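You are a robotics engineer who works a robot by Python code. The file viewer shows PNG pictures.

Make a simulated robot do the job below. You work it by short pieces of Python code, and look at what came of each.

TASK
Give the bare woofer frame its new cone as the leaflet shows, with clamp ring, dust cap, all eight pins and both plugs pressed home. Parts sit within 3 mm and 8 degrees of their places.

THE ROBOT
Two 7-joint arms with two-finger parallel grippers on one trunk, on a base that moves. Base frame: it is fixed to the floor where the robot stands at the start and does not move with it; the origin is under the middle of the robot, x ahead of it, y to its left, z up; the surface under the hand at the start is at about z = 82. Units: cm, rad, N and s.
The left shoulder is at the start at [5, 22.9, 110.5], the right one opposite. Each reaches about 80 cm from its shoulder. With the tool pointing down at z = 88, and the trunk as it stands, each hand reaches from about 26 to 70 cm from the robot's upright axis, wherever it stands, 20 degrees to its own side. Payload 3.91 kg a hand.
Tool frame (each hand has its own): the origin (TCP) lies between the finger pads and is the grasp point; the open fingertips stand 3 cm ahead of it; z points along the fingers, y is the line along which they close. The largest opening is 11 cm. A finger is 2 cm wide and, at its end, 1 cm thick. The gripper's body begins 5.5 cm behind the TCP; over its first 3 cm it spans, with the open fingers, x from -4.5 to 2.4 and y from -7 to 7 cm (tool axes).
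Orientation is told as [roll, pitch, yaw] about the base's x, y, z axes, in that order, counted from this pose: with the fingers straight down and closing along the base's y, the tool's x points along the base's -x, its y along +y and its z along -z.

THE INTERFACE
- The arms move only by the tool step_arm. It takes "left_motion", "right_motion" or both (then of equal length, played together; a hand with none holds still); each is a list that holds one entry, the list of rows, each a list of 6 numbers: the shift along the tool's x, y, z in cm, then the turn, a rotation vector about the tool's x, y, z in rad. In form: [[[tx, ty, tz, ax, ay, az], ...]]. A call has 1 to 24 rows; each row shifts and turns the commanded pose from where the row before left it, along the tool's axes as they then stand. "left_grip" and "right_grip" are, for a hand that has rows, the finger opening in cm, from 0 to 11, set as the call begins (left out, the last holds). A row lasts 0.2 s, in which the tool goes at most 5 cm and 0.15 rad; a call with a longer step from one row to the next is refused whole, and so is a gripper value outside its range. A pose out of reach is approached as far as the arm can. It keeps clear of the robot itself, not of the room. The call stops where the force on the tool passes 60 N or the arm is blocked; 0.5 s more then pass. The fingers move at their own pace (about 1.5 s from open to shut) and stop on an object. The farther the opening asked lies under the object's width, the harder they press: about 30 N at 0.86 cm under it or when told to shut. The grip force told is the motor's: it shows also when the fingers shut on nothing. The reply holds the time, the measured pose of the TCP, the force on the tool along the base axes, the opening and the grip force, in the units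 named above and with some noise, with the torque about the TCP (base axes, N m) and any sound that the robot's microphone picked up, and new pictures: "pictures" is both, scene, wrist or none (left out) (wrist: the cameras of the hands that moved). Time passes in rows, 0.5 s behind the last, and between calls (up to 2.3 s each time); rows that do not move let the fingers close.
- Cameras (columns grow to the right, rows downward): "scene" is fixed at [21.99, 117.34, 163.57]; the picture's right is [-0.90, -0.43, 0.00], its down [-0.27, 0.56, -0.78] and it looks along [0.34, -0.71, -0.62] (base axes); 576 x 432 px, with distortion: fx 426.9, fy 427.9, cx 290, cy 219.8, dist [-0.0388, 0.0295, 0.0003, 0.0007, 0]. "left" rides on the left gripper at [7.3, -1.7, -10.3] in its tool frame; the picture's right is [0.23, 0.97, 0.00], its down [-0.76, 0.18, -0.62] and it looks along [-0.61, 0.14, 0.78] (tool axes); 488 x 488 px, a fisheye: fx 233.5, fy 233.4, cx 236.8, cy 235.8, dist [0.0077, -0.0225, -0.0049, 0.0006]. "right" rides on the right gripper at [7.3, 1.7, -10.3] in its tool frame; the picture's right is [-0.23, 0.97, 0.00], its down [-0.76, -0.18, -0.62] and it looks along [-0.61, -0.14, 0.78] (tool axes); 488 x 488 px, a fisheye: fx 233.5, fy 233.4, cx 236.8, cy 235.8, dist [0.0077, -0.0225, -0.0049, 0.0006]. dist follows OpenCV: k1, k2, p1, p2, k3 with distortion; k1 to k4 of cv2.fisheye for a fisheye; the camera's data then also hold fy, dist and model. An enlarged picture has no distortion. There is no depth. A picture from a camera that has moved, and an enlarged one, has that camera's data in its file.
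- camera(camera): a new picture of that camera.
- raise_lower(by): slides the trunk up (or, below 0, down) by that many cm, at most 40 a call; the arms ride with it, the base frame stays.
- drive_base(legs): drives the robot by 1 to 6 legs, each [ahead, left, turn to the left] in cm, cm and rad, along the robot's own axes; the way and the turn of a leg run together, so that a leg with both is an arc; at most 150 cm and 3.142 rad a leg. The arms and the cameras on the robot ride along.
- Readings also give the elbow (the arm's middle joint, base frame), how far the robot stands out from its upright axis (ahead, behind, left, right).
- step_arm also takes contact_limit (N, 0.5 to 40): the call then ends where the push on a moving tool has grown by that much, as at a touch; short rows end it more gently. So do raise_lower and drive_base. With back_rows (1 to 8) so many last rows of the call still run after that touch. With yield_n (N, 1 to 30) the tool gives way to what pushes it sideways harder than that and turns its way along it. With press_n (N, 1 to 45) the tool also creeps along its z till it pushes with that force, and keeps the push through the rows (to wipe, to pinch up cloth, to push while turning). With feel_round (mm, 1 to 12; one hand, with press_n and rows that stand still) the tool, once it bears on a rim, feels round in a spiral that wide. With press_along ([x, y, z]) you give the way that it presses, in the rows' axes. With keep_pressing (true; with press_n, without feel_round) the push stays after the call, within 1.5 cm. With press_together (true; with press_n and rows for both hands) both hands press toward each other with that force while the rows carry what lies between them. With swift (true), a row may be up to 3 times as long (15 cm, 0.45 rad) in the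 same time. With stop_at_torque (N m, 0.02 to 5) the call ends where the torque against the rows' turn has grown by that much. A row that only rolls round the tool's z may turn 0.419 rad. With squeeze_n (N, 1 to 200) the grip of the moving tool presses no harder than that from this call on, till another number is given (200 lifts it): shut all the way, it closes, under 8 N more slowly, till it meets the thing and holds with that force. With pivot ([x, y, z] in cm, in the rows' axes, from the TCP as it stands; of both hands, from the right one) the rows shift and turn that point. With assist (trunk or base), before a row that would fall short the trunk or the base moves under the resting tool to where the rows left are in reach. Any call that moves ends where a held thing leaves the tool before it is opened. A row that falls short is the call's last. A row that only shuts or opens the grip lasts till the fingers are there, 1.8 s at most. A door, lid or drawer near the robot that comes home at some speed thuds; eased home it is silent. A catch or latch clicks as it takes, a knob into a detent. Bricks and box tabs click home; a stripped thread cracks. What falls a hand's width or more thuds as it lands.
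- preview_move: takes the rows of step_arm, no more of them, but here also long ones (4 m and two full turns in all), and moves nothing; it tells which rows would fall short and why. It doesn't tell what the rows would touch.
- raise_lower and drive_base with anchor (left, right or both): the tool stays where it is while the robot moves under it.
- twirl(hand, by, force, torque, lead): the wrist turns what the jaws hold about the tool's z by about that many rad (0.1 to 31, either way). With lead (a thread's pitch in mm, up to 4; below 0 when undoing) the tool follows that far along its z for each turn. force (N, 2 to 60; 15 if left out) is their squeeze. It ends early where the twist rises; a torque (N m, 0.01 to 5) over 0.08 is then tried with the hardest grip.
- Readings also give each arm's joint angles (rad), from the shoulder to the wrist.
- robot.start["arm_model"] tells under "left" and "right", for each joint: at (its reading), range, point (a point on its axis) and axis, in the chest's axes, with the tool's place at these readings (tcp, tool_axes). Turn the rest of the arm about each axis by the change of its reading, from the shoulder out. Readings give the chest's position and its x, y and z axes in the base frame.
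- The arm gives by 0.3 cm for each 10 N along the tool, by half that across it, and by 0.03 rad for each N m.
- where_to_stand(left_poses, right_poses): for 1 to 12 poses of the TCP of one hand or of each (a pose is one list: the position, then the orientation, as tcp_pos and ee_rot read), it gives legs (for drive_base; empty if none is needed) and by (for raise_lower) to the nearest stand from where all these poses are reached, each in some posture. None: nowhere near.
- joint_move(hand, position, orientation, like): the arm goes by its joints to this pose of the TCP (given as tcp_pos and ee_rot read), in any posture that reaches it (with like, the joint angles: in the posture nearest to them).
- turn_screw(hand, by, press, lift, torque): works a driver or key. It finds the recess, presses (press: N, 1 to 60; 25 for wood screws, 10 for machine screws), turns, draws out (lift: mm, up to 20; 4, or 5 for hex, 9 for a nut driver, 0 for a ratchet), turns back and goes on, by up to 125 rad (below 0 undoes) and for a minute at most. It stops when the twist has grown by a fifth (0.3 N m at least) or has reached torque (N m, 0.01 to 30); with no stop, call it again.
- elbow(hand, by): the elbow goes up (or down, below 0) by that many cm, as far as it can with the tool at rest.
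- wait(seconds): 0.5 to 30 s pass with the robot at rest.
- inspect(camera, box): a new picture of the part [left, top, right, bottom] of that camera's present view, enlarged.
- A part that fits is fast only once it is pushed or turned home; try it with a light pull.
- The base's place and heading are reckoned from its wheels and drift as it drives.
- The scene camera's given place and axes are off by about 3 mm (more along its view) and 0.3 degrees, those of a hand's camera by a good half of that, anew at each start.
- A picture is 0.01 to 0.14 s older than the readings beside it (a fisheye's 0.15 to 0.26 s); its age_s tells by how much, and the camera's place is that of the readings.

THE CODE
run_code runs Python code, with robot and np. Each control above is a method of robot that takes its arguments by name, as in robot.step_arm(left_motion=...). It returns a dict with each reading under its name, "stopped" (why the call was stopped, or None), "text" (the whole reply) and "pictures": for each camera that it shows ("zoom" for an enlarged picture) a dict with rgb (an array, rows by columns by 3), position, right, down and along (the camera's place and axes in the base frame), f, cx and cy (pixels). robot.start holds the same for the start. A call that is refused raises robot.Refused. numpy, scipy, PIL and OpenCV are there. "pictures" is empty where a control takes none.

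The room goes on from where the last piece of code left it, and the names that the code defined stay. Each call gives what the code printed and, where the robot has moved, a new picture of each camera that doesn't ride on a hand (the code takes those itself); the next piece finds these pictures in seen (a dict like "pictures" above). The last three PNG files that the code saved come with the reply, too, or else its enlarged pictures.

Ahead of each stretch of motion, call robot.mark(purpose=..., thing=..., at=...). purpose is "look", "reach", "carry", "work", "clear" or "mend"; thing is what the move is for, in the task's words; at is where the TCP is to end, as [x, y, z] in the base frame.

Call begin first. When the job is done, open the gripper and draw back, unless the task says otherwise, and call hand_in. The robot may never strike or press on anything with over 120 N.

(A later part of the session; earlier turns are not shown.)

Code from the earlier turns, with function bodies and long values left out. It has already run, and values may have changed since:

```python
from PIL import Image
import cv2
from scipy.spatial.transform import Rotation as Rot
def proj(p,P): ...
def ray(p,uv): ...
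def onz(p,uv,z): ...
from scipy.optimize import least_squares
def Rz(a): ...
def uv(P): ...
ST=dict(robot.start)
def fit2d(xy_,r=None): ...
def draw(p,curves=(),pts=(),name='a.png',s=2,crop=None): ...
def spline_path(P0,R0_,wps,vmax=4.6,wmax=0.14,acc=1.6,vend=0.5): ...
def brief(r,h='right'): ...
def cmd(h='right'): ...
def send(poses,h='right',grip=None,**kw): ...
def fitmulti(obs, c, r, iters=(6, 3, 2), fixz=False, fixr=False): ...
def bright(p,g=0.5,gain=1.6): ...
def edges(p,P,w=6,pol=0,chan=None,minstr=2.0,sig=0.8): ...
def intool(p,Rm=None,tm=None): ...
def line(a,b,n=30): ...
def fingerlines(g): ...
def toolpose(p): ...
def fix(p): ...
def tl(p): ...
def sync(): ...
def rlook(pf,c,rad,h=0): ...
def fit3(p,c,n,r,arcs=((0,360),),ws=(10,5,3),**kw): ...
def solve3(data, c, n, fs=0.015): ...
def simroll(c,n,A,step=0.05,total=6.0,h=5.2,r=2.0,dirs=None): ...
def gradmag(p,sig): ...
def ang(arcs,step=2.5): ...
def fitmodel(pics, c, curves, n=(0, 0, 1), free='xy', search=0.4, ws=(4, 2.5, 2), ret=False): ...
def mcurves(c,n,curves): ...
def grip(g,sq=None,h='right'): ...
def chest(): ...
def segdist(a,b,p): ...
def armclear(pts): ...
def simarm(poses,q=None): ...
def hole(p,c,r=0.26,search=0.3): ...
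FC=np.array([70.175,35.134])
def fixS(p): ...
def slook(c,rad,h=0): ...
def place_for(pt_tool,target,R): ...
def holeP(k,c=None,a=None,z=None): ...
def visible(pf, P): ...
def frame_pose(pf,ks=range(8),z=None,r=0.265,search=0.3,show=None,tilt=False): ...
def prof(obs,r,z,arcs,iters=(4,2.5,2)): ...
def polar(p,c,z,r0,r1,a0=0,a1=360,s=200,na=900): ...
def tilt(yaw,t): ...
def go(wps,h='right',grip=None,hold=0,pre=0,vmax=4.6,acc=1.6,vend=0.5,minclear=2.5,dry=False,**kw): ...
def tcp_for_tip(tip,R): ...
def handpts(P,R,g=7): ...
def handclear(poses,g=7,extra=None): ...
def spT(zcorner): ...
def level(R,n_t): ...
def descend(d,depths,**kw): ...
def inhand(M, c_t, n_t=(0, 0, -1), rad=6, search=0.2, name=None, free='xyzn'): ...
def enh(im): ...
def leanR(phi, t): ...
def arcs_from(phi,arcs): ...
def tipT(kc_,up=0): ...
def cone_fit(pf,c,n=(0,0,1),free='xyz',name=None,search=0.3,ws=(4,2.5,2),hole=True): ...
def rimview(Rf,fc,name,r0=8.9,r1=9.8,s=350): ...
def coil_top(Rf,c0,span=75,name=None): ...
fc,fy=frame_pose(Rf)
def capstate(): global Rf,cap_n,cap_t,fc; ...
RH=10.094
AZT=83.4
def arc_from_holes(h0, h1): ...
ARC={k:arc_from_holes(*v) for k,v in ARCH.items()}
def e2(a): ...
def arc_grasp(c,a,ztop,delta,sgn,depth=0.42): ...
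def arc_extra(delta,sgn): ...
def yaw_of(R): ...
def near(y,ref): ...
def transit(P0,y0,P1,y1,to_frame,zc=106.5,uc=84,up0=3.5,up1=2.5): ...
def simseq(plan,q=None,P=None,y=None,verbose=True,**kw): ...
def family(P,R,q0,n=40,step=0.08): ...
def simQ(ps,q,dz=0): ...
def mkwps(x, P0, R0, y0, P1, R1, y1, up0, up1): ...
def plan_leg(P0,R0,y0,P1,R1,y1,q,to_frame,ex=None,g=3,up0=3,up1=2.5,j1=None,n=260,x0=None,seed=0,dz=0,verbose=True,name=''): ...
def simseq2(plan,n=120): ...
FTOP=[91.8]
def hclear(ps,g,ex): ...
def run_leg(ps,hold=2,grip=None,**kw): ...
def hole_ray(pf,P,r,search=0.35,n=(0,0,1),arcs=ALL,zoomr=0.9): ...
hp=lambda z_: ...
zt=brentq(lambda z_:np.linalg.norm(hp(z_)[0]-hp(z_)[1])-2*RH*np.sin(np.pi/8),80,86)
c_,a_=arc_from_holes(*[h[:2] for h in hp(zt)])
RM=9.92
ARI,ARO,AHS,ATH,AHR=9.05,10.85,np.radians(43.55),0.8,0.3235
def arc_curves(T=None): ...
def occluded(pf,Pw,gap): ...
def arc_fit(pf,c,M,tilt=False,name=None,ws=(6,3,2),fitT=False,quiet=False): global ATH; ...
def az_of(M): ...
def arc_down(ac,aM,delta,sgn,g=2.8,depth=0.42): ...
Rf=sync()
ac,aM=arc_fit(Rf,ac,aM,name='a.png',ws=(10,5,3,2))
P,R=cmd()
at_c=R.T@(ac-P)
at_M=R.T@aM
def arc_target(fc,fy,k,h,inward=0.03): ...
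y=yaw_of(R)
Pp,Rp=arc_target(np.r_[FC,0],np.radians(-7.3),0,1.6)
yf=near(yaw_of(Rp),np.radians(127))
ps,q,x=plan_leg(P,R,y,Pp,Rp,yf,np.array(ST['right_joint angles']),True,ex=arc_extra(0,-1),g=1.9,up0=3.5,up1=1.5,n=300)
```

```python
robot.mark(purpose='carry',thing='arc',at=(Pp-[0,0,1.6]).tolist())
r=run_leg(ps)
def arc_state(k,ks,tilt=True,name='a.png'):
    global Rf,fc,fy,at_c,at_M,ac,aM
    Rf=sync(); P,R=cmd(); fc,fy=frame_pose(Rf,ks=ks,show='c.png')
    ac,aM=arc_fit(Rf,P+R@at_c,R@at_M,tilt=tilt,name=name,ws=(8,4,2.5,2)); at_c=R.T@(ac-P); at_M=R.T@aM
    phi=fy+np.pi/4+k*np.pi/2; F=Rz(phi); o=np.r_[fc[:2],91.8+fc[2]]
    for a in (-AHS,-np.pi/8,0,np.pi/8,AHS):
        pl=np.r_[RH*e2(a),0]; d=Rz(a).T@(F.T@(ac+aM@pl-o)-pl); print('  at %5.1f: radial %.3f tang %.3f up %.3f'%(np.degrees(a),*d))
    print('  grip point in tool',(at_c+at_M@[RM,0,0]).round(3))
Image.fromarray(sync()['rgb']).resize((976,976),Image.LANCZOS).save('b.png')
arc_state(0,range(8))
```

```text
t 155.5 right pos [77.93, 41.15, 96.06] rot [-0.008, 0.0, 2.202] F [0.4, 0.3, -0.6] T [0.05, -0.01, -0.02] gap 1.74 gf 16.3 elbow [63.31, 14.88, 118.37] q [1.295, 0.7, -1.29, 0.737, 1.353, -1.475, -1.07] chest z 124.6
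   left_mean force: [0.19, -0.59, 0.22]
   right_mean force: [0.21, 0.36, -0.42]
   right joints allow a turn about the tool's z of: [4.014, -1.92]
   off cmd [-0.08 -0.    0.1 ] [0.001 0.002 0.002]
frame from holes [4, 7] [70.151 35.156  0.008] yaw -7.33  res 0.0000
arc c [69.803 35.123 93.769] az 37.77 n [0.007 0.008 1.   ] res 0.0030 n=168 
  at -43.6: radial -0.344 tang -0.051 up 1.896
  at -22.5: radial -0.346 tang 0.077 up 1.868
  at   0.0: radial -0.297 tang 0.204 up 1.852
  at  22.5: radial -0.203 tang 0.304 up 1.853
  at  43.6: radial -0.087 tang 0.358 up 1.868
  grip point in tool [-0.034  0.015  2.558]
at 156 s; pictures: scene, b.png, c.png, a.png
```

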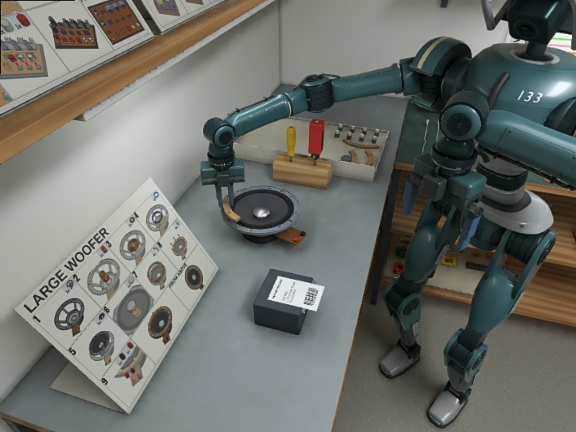

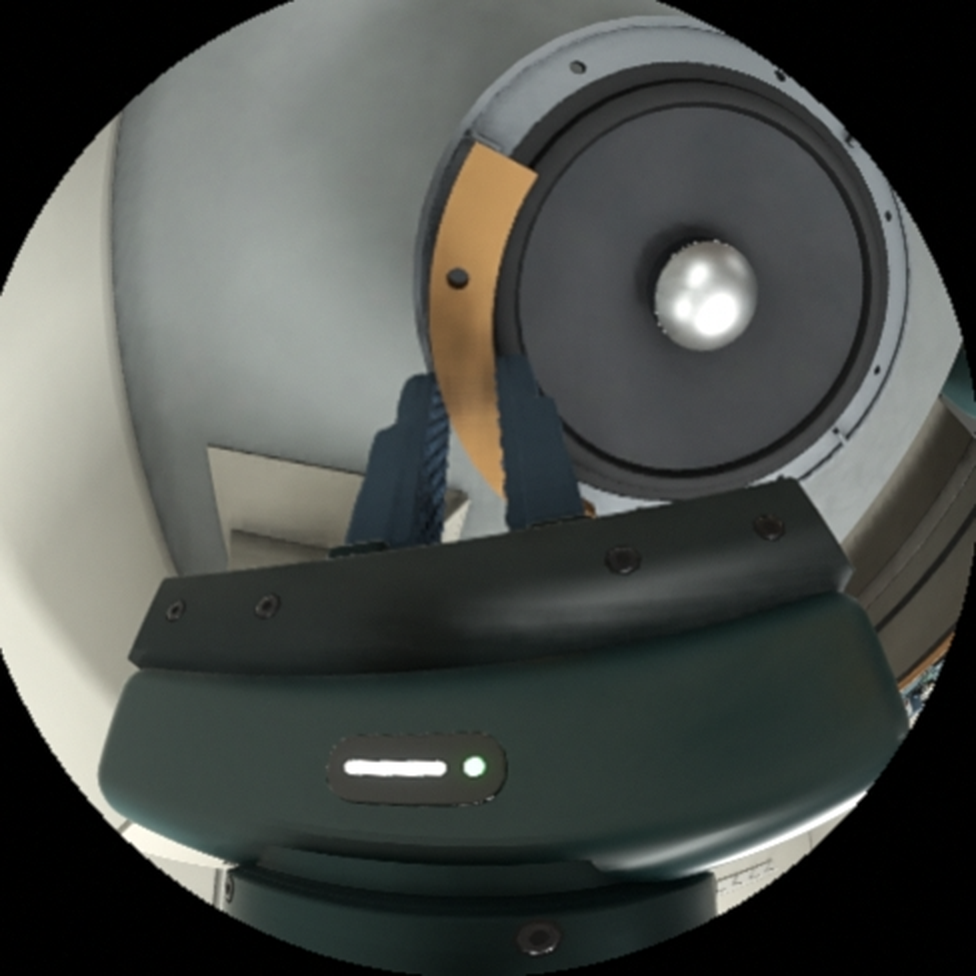

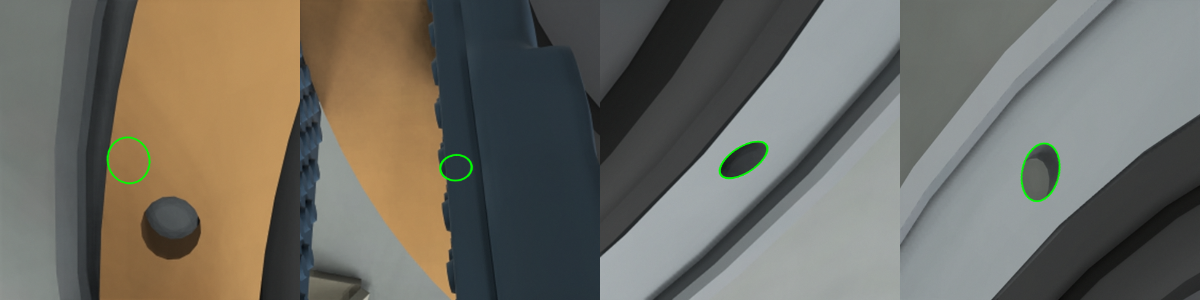

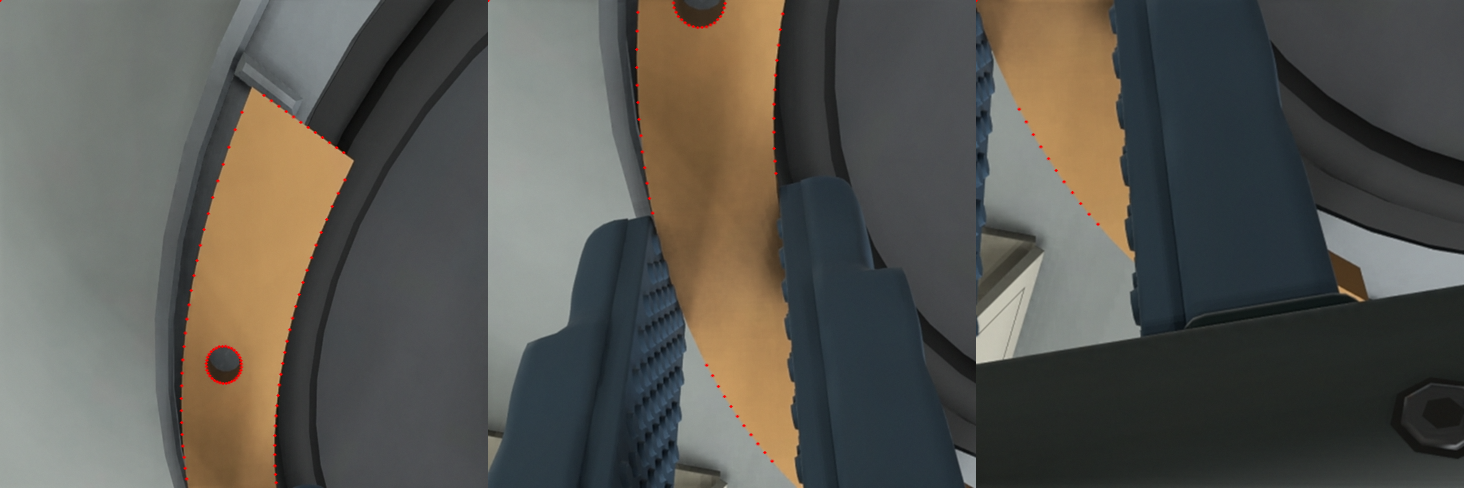

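```python
for k in range(8): print(k,proj(Rf,holeP(k)[None])[0].round(0),visible(Rf,holeP(k)))
z=rlook(Rf,np.r_[fc[:2]+10.3*e2(fy),91.2],1.3); Image.fromarray(z['rgb']).resize((976,976),Image.LANCZOS).save('a.png')
ims=[]
for k in (2,3,5,6):
    try: ims.append(cv2.resize(rlook(Rf,holeP(k),1.0)['rgb'],(350,350)))
    except Exception as e: print(k,e)
Image.fromarray(np.hstack(ims)).save('b.png')
```

```text
0 [225. 127.] True
1 [252. 220.] True
2 [320. 255.] False
3 [390. 239.] False
4 [438. 185.] True
5 [444. 108.] False
6 [390.  37.] False
7 [289.  33.] True
at 156 s; pictures: a.png, b.png
```

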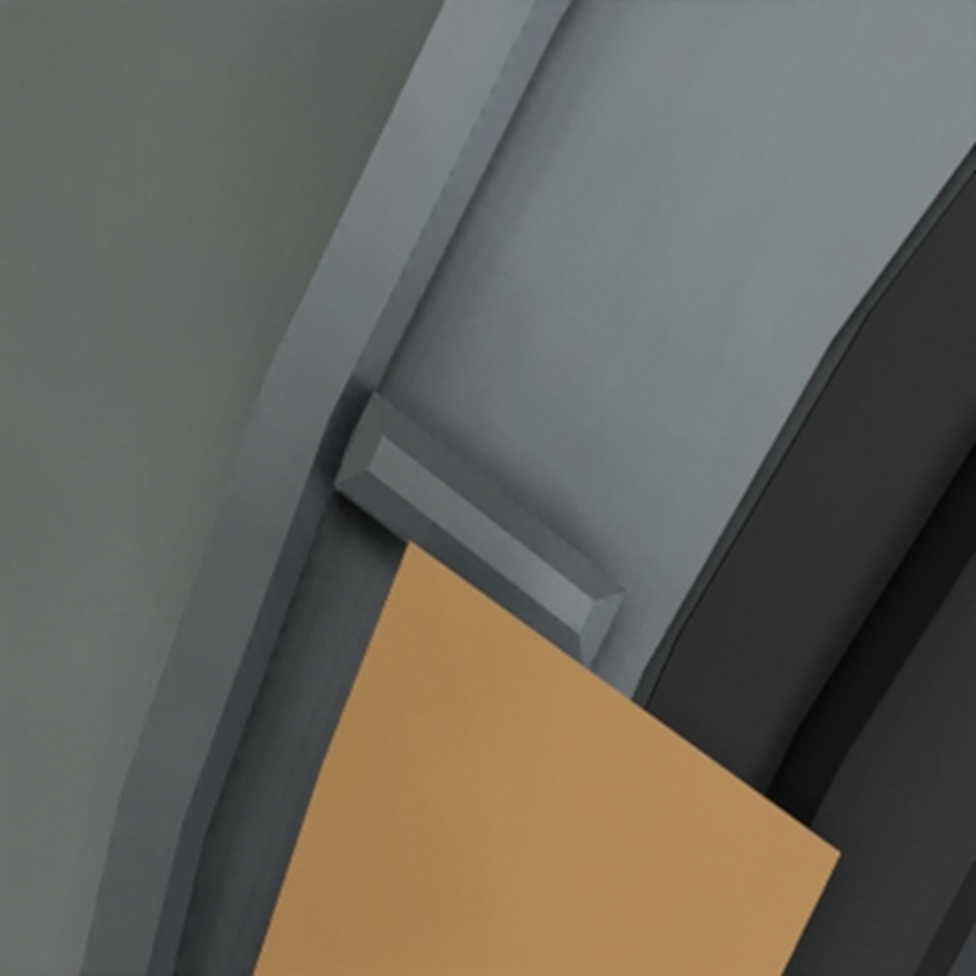

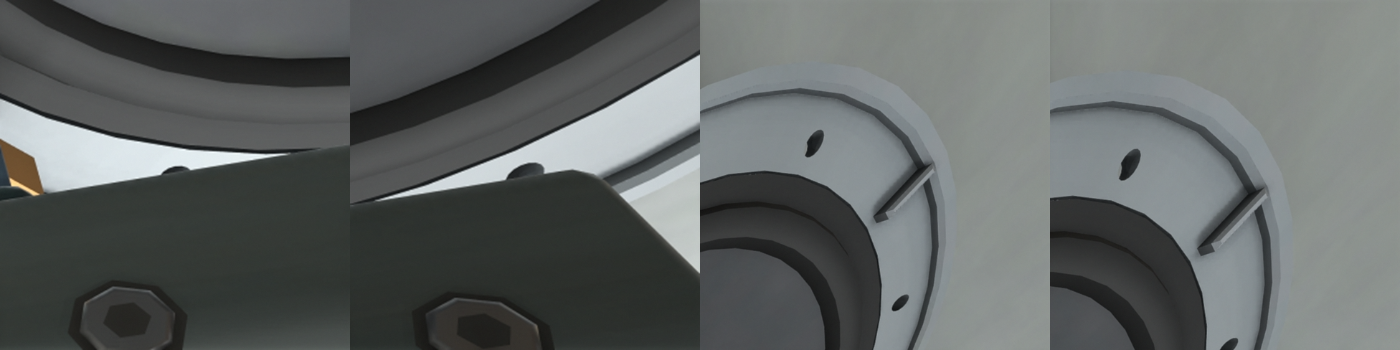

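```python
def visible(pf,P):
    q=proj(pf,P)[0]; Pt,Rt=toolpose(pf); d=Rt.T@(P-pf['position'])
    return np.hypot(q[0]-237,q[1]-236)<262 and 8<q[1] and 6<q[0]<482 and -d[0]/d[2]<0.98 and d[2]>0
fc,fy=frame_pose(Rf,ks=(4,5,6,7),show='c.png')
# rib corners against the fit
z=rlook(Rf,np.r_[fc[:2]+10.3*e2(fy),91.2],1.3)
for nm,px,h in (('top',[[383,437],[368,468],[595,600],[580,632]],91.45),('base',[[375,393],[336,487],[624,590]],91.33)):
    q_=(onz(z,np.array(px)/2-0.25,h+fc[2])[:,:2]-fc[:2])@Rz(fy)[:2,:2]; print(nm,q_.round(3).tolist())
print(Rf['position'])
```

```text
frame from holes [4, 5, 6, 7] [70.152 35.154  0.005] yaw -7.32  res 0.0048
top [[10.788, -0.06], [10.793, 0.05], [9.789, -0.067], [9.787, 0.049]]
base [[10.886, -0.162], [10.88, 0.161], [9.699, -0.159]]
[ 80.408  34.421 106.461]
at 156 s; pictures: c.png
```

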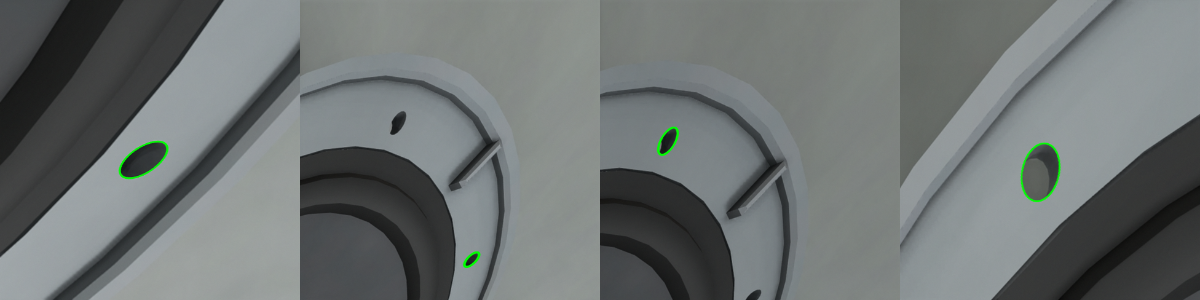

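```python
Pp,Rp=arc_target(fc,fy,0,0.7)
robot.mark(purpose='carry',thing='arc',at=(Pp-[0,0,0.7]).tolist())
r=go([(Pp,Rp)],hold=2)
arc_state(0,(4,5,6,7))
```

```text
t 156.6 right pos [78.09, 41.01, 95.02] rot [-0.017, -0.008, 2.202] F [-0.5, -0.3, 0.3] T [0.0, 0.0, 0.01] gap 1.74 gf 16.3 elbow [63.29, 14.78, 117.89] q [1.304, 0.702, -1.358, 0.721, 1.407, -1.426, -1.079] chest z 124.2
   left_mean force: [-0.36, -0.15, 0.18]
   right_mean force: [-0.06, -0.14, -0.08]
   right joints allow a turn about the tool's z of: [4.014, -1.92]
   off cmd [ 0.11 -0.13 -0.04] [0.002 0.003 0.002]
frame from holes [4, 5, 6, 7] [70.216 35.073 -0.144] yaw -7.31  res 0.0130
arc c [70.16  35.06  92.351] az 37.68 n [ 0.003 -0.001  1.   ] res 0.0026 n=168 
  at -43.6: radial -0.054 tang -0.021 up 0.663
  at -22.5: radial -0.057 tang -0.000 up 0.668
  at   0.0: radial -0.051 tang 0.021 up 0.678
  at  22.5: radial -0.038 tang 0.039 up 0.690
  at  43.6: radial -0.021 tang 0.050 up 0.702
  grip point in tool [-0.035  0.013  2.558]
at 157 s; pictures: scene, c.png, a.png
```

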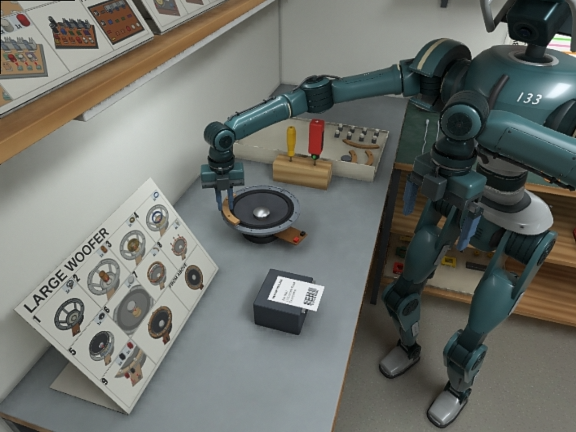

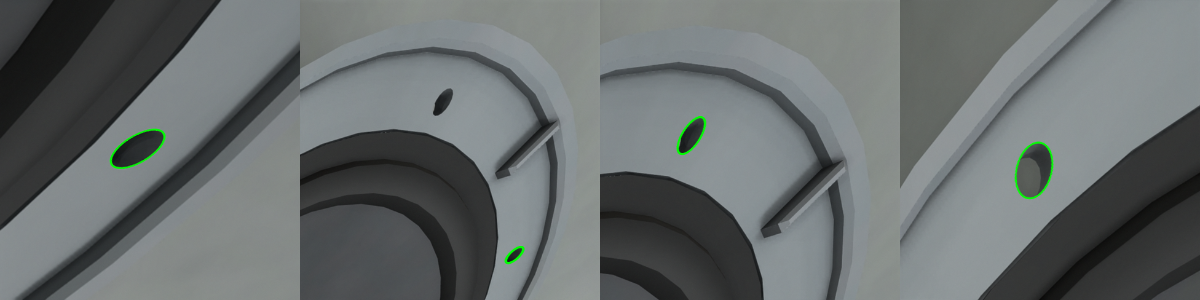

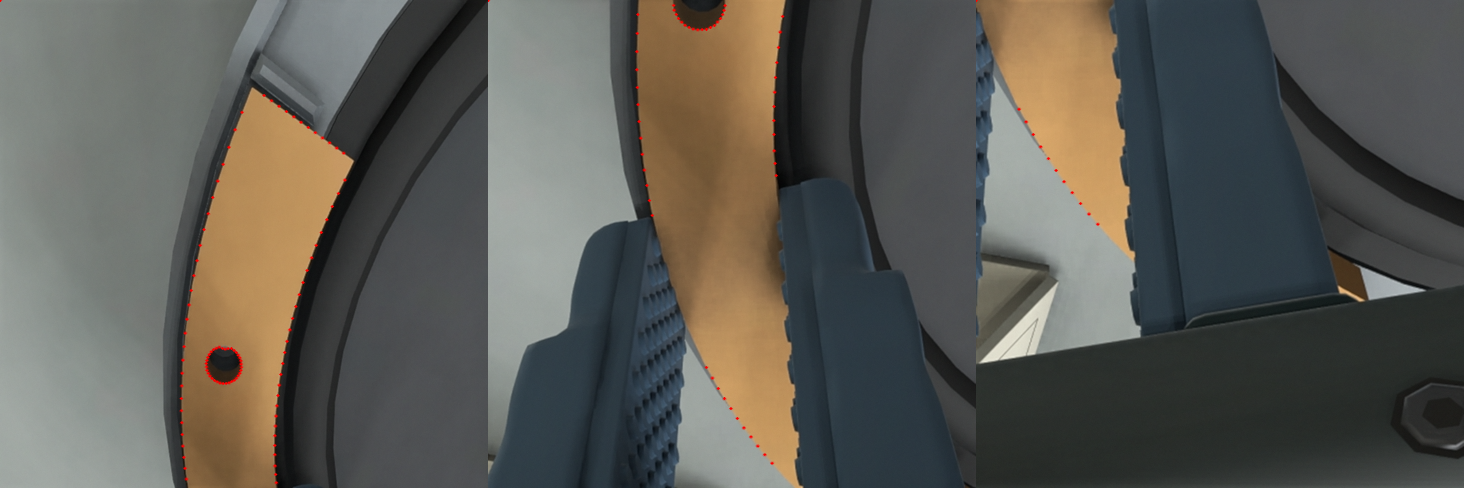

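```python
def arc_lower(k,inward=0.01,extra=0.06):
    Pp,Rp=arc_target(fc,fy,k,0,inward); P,R=cmd(); h=P[2]-Pp[2]
    ps=[(Pp+[0,0,z_],Rp) for z_ in (h-0.1,h*0.6,0.25,0.12,0.02,-extra,-extra,-extra)]
    return send(ps,contact_limit=2.5)
r=arc_lower(0); arc_state(0,(4,5,6,7))
z=rlook(Rf,holeP(0,fc[:2],fy,91.5+fc[2]),0.9); Image.fromarray(bright(z)['rgb']).resize((700,700),Image.LANCZOS).save('b.png')
```

```text
t 158.4 right pos [78.2, 41.09, 94.36] rot [-0.017, -0.003, 2.2] F [0.4, 0.1, 2.1] T [-0.05, -0.03, 0.01] gap 1.74 gf 15.8 elbow [63.17, 15.28, 117.7] q [1.297, 0.684, -1.358, 0.691, 1.403, -1.415, -1.093] chest z 124.2
   left_mean force: [0.2, -0.15, 0.22]
   right_mean force: [0.38, -0.48, 2.0]
   right joints allow a turn about the tool's z of: [4.014, -1.92]
   off cmd [0.14 0.02 0.21] [-0.004  0.001 -0.   ]
frame from holes [4, 5, 6, 7] [70.232 35.136 -0.027] yaw -7.35  res 0.0040
arc c [70.244 35.211 91.807] az 37.74 n [-0.002  0.007  1.   ] res 0.0026 n=168 
  at -43.6: radial 0.005 tang 0.091 up 0.056
  at -22.5: radial 0.032 tang 0.084 up 0.031
  at   0.0: radial 0.056 tang 0.066 up 0.005
  at  22.5: radial 0.071 tang 0.041 up -0.017
  at  43.6: radial 0.076 tang 0.014 up -0.030
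  grip point in tool [-0.035  0.012  2.554]
at 158 s; pictures: scene, c.png, a.png, b.png
```

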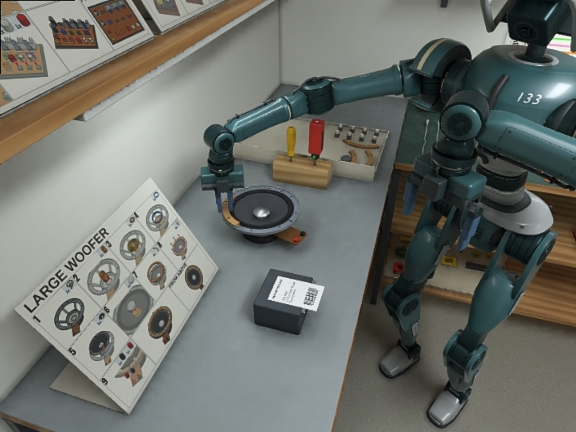

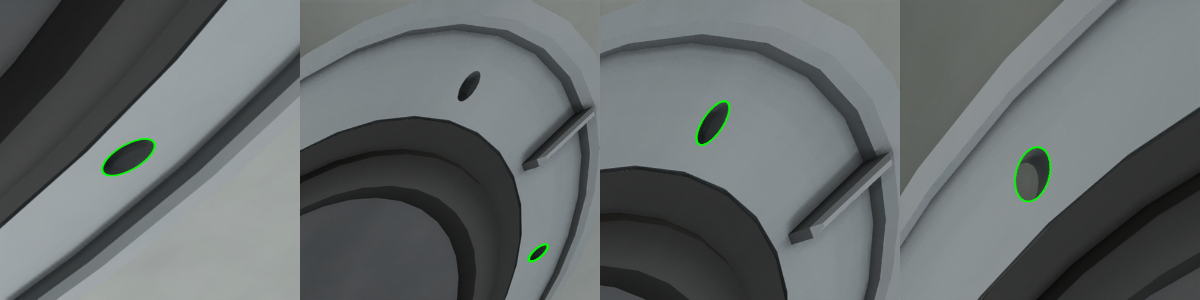

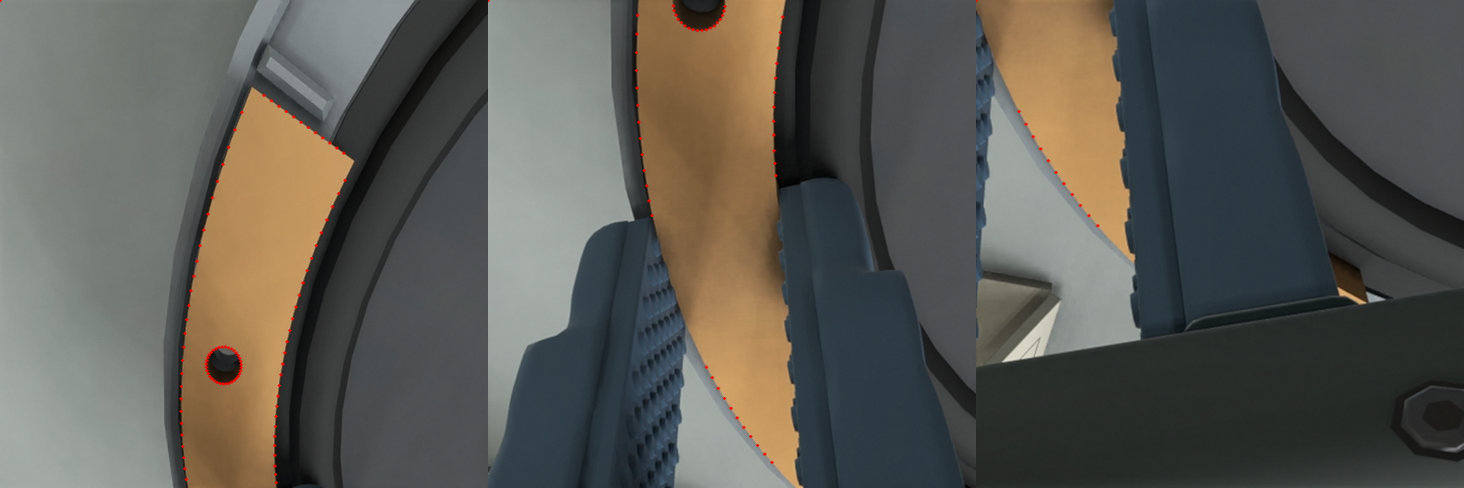

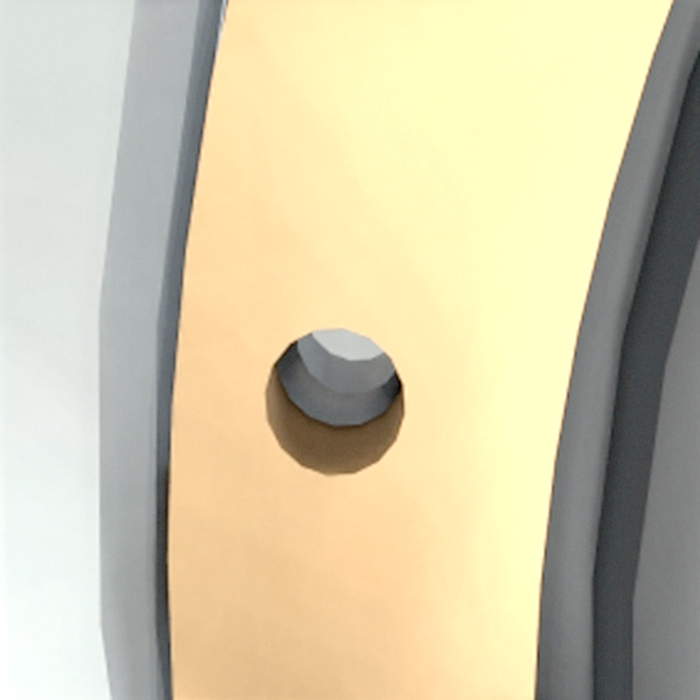

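```python
def arc_slide(k,up=0.06,gain=1.0):
    Pp,Rp=arc_target(fc,fy,k,0,0.0); P,R=cmd(); d=(Pp-P)*gain; d[2]=up
    dyaw=near(yaw_of(Rp)-yaw_of(R),0)
    print('slide',d.round(3),np.degrees(dyaw).round(2))
    return send([(P+d,Rz(dyaw)@R)]*3)
r=arc_slide(0); arc_state(0,(4,5,6,7))
z=rlook(Rf,holeP(0,fc[:2],fy,91.5+fc[2]),0.9); Image.fromarray(bright(z)['rgb']).resize((700,700),Image.LANCZOS).save('b.png')
```

```text
slide [ 0.    -0.104  0.06 ] -0.08
t 159.1 right pos [78.21, 41.04, 94.36] rot [-0.017, -0.005, 2.2] F [-1.1, 1.1, 1.9] T [-0.04, 0.01, -0.02] gap 1.74 gf 16.1 elbow [63.06, 15.16, 117.78] q [1.297, 0.688, -1.356, 0.695, 1.403, -1.415, -1.091] chest z 124.2
   left_mean force: [-0.04, 0.13, -0.19]
   right_mean force: [-0.62, 1.26, 2.54]
   right joints allow a turn about the tool's z of: [4.014, -1.92]
   off cmd [ 0.12 -0.08 -0.03] [-0.001  0.     0.   ]
frame from holes [4, 5, 6, 7] [70.242 35.126 -0.019] yaw -7.36  res 0.0052
arc c [70.262 35.172 91.874] az 37.72 n [0.004 0.01  1.   ] res 0.0024 n=168 
  at -43.6: radial 0.016 tang 0.062 up 0.063
  at -22.5: radial 0.032 tang 0.053 up 0.028
  at   0.0: radial 0.044 tang 0.038 up -0.000
  at  22.5: radial 0.050 tang 0.019 up -0.014
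  at  43.6: radial 0.049 tang 0.000 up -0.012
  grip point in tool [-0.034  0.01   2.556]
at 159 s; pictures: scene, c.png, a.png, b.png
```

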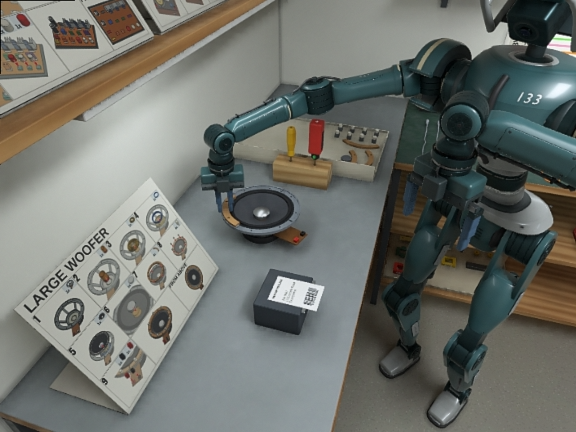

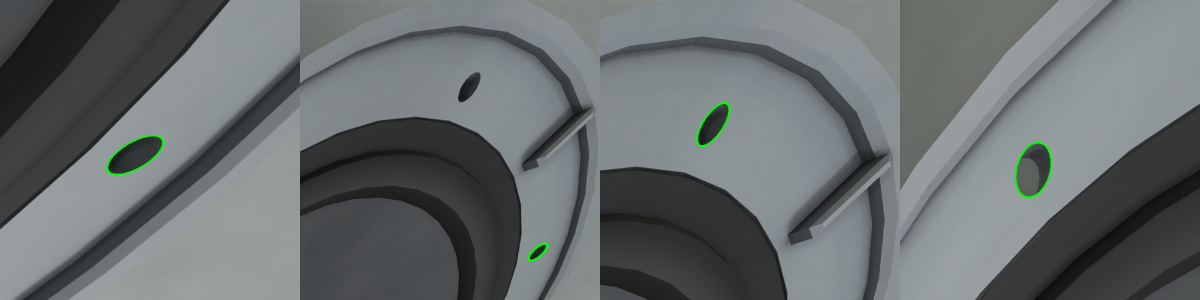

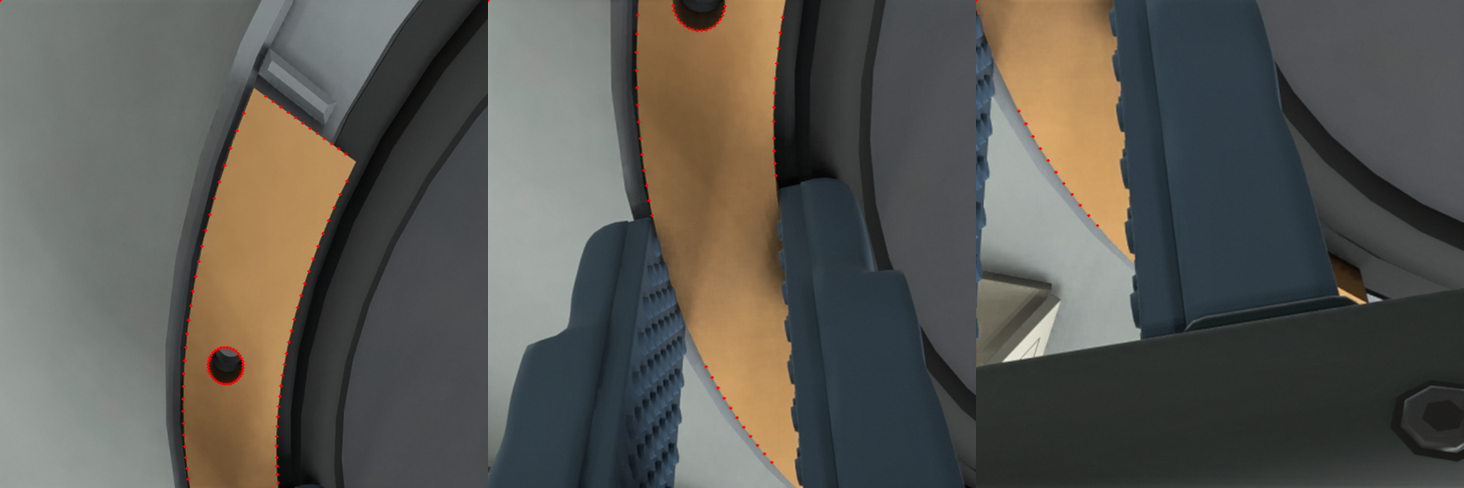

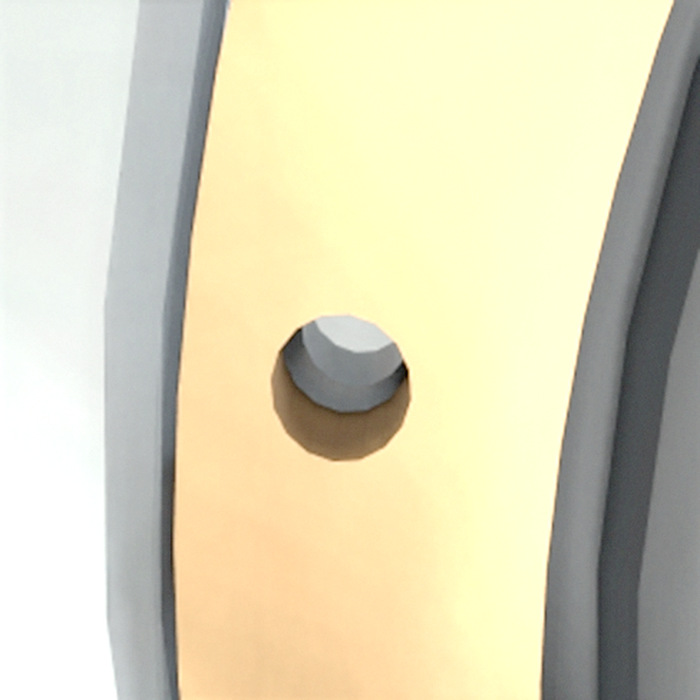

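```python
def arc_release(k,ks):
    P,R=cmd(); robot.mark(purpose='clear',thing='arc',at=(P+[0,0,3]).tolist())
    r=send([(P+[0,0,0.1],R),(P+[0,0,0.25],R),(P+[0,0,0.25],R)],grip=2.8)
    arc_state(k,ks); return r
r=arc_release(0,(4,5,6,7))
FTOP[0]=91.9
P,R=cmd(); y=near(yaw_of(R),np.radians(127))
Pg,Rg=arc_grasp(*ARC['B'],AZT,np.radians(-21),1); yt=near(yaw_of(Rg),np.radians(79))
ps,q,x=plan_leg(P,R,y,Pg+[0,0,2.0],Rg,yt,np.array(ST['right_joint angles']),False,g=2.8,up0=3,up1=2,n=300)
for p_ in ps: print(np.round(uv(p_[0]),1),p_[0][2].round(1),end=' | ')
```

```text
t 160.2 right pos [78.26, 41.03, 94.47] rot [-0.019, -0.005, 2.203] F [0.6, 0.0, 0.5] T [-0.02, 0.01, -0.01] gap 2.85 gf 0.1 elbow [63.06, 14.96, 117.93] q [1.299, 0.695, -1.356, 0.709, 1.401, -1.419, -1.086] chest z 124.2
   right joints allow a turn about the tool's z of: [4.014, -1.92]
   off cmd [ 0.15 -0.15 -0.12] [-0.    -0.001  0.002]
frame from holes [4, 5, 6, 7] [70.227 35.131 -0.011] yaw -7.26  res 0.0120
arc c [70.255 35.121 91.904] az 37.79 n [0.009 0.008 1.   ] res 0.0027 n=259 
  at -43.6: radial 0.029 tang 0.001 up 0.037
  at -22.5: radial 0.024 tang -0.009 up 0.011
  at   0.0: radial 0.015 tang -0.017 up -0.001
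  at  22.5: radial 0.004 tang -0.021 up 0.004
  at  43.6: radial -0.006 tang -0.021 up 0.024
  grip point in tool [-0.065 -0.013  2.685]
 cost 13.9 20 rows arm 6.8 hand 2.8 wall 4.7 err 0.02 dq 0.15 mar 0.16 L 78 q [ 1.19  2.31 -2.19  2.17  1.22 -0.69 -0.31] x [ 86.9  -0.3 101.7  76.2 -17.  100.6   0.2   0.8]
[83.3 29.2] 95.7 | [83.4 28.6] 98.4 | [84.3 24.5] 99.8 | [85.2 20.1] 100.5 | [86.  15.6] 101.0 | [86.6 11.1] 101.3 | [87.   6.5] 101.5 | [87.1  2. ] 101.7 | [86.4 -2.5] 101.7 | [84.7 -6.7] 101.5 | [ 82.4 -10.7] 101.3 | [ 79.6 -14.2] 101.1 | [ 76.2 -17. ] 100.6 | [ 72.  -18.2] 99.5 | [ 67.8 -18.9] 98.0 | [ 63.6 -19.3] 96.1 | [ 59.9 -19.5] 93.5 | [ 57.9 -19.6] 90.5 | [ 57.8 -19.6] 88.4 | [ 57.8 -19.6] 87.9 |
at 160 s; pictures: scene, c.png, a.png
```

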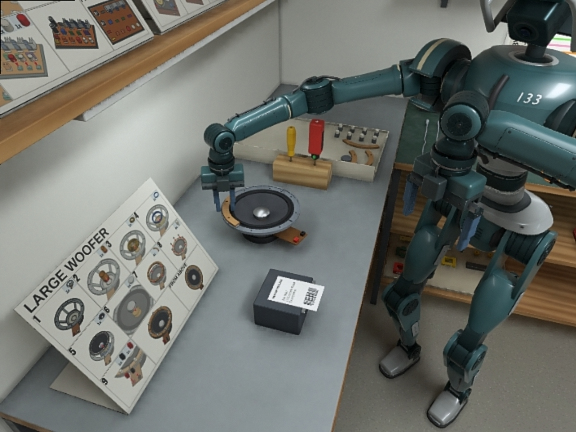

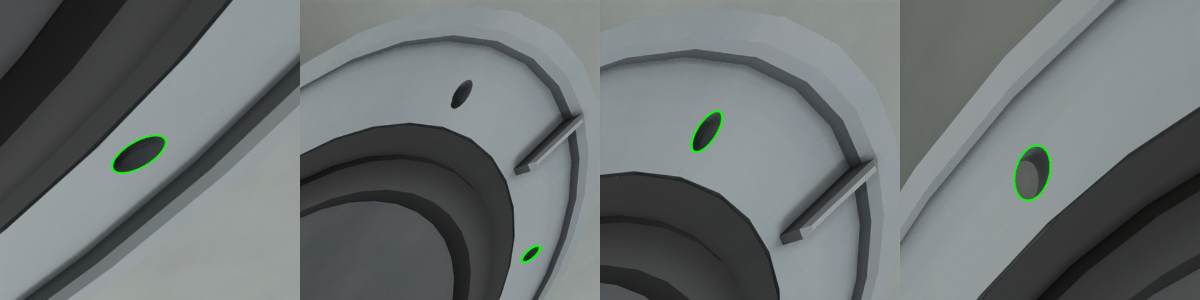

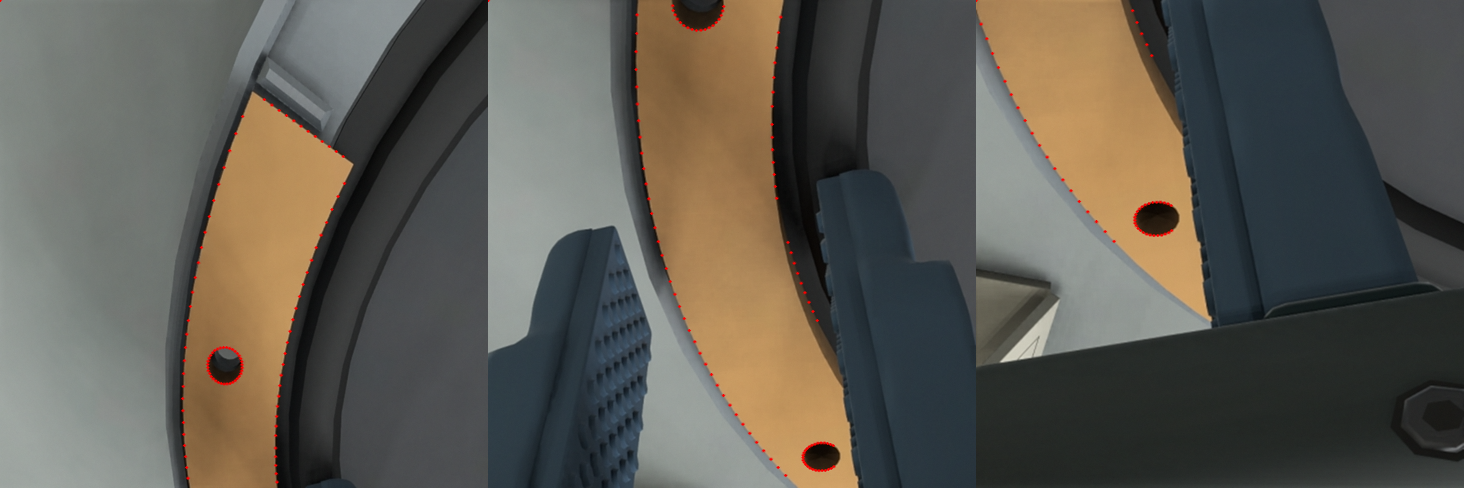

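```python
def arc_find(nm):
    global Rf,ac,aM
    Rf=sync(); Image.fromarray(Rf['rgb']).resize((976,976),Image.LANCZOS).save('b.png')
    c_,a_=ARC[nm]; ac,aM=arc_fit(Rf,np.r_[c_,AZT],Rz(a_),name='a.png',ws=(16,10,5,3,2))
robot.mark(purpose='reach',thing='arc',at=Pg.tolist())
r=run_leg(ps); arc_find('B')
Pg,Rg=arc_grasp(ac[:2],az_of(aM),ac[2],np.radians(-21),1)
fing=np.vstack([Pg+np.array([[x_,y_,2.95] for x_ in np.linspace(-1,1,9) for y_ in (s_*1.4,s_*2.4)])@Rg.T for s_ in (-1,1)])
z=rlook(Rf,Pg-[0,0,2.5],4.5); draw(z,[fing],[],'c.png')
```

```text
t 164.7 right pos [60.07, -11.08, 87.98] rot [-0.003, 0.003, 1.361] F [-0.8, -0.4, 0.4] T [-0.02, 0.0, -0.03] gap 2.85 gf 0.1 elbow [50.82, -24.84, 131.73] q [1.089, 2.272, -2.154, 2.171, 1.22, -0.621, -0.264] chest z 124.1
   left_mean force: [-0.19, 0.37, -0.37]
   right_mean force: [-0.16, 0.08, 0.0]
   right joints allow a turn about the tool's z of: [3.491, -5.934]
   off cmd [-0.01 -0.22  0.05] [-0.004 -0.002 -0.   ]
arc c [ 69.806 -12.88   83.206] az -171.21 n [0. 0. 1.] res 0.0051 n=350
at 165 s; pictures: scene, b.png, a.png, c.png
```

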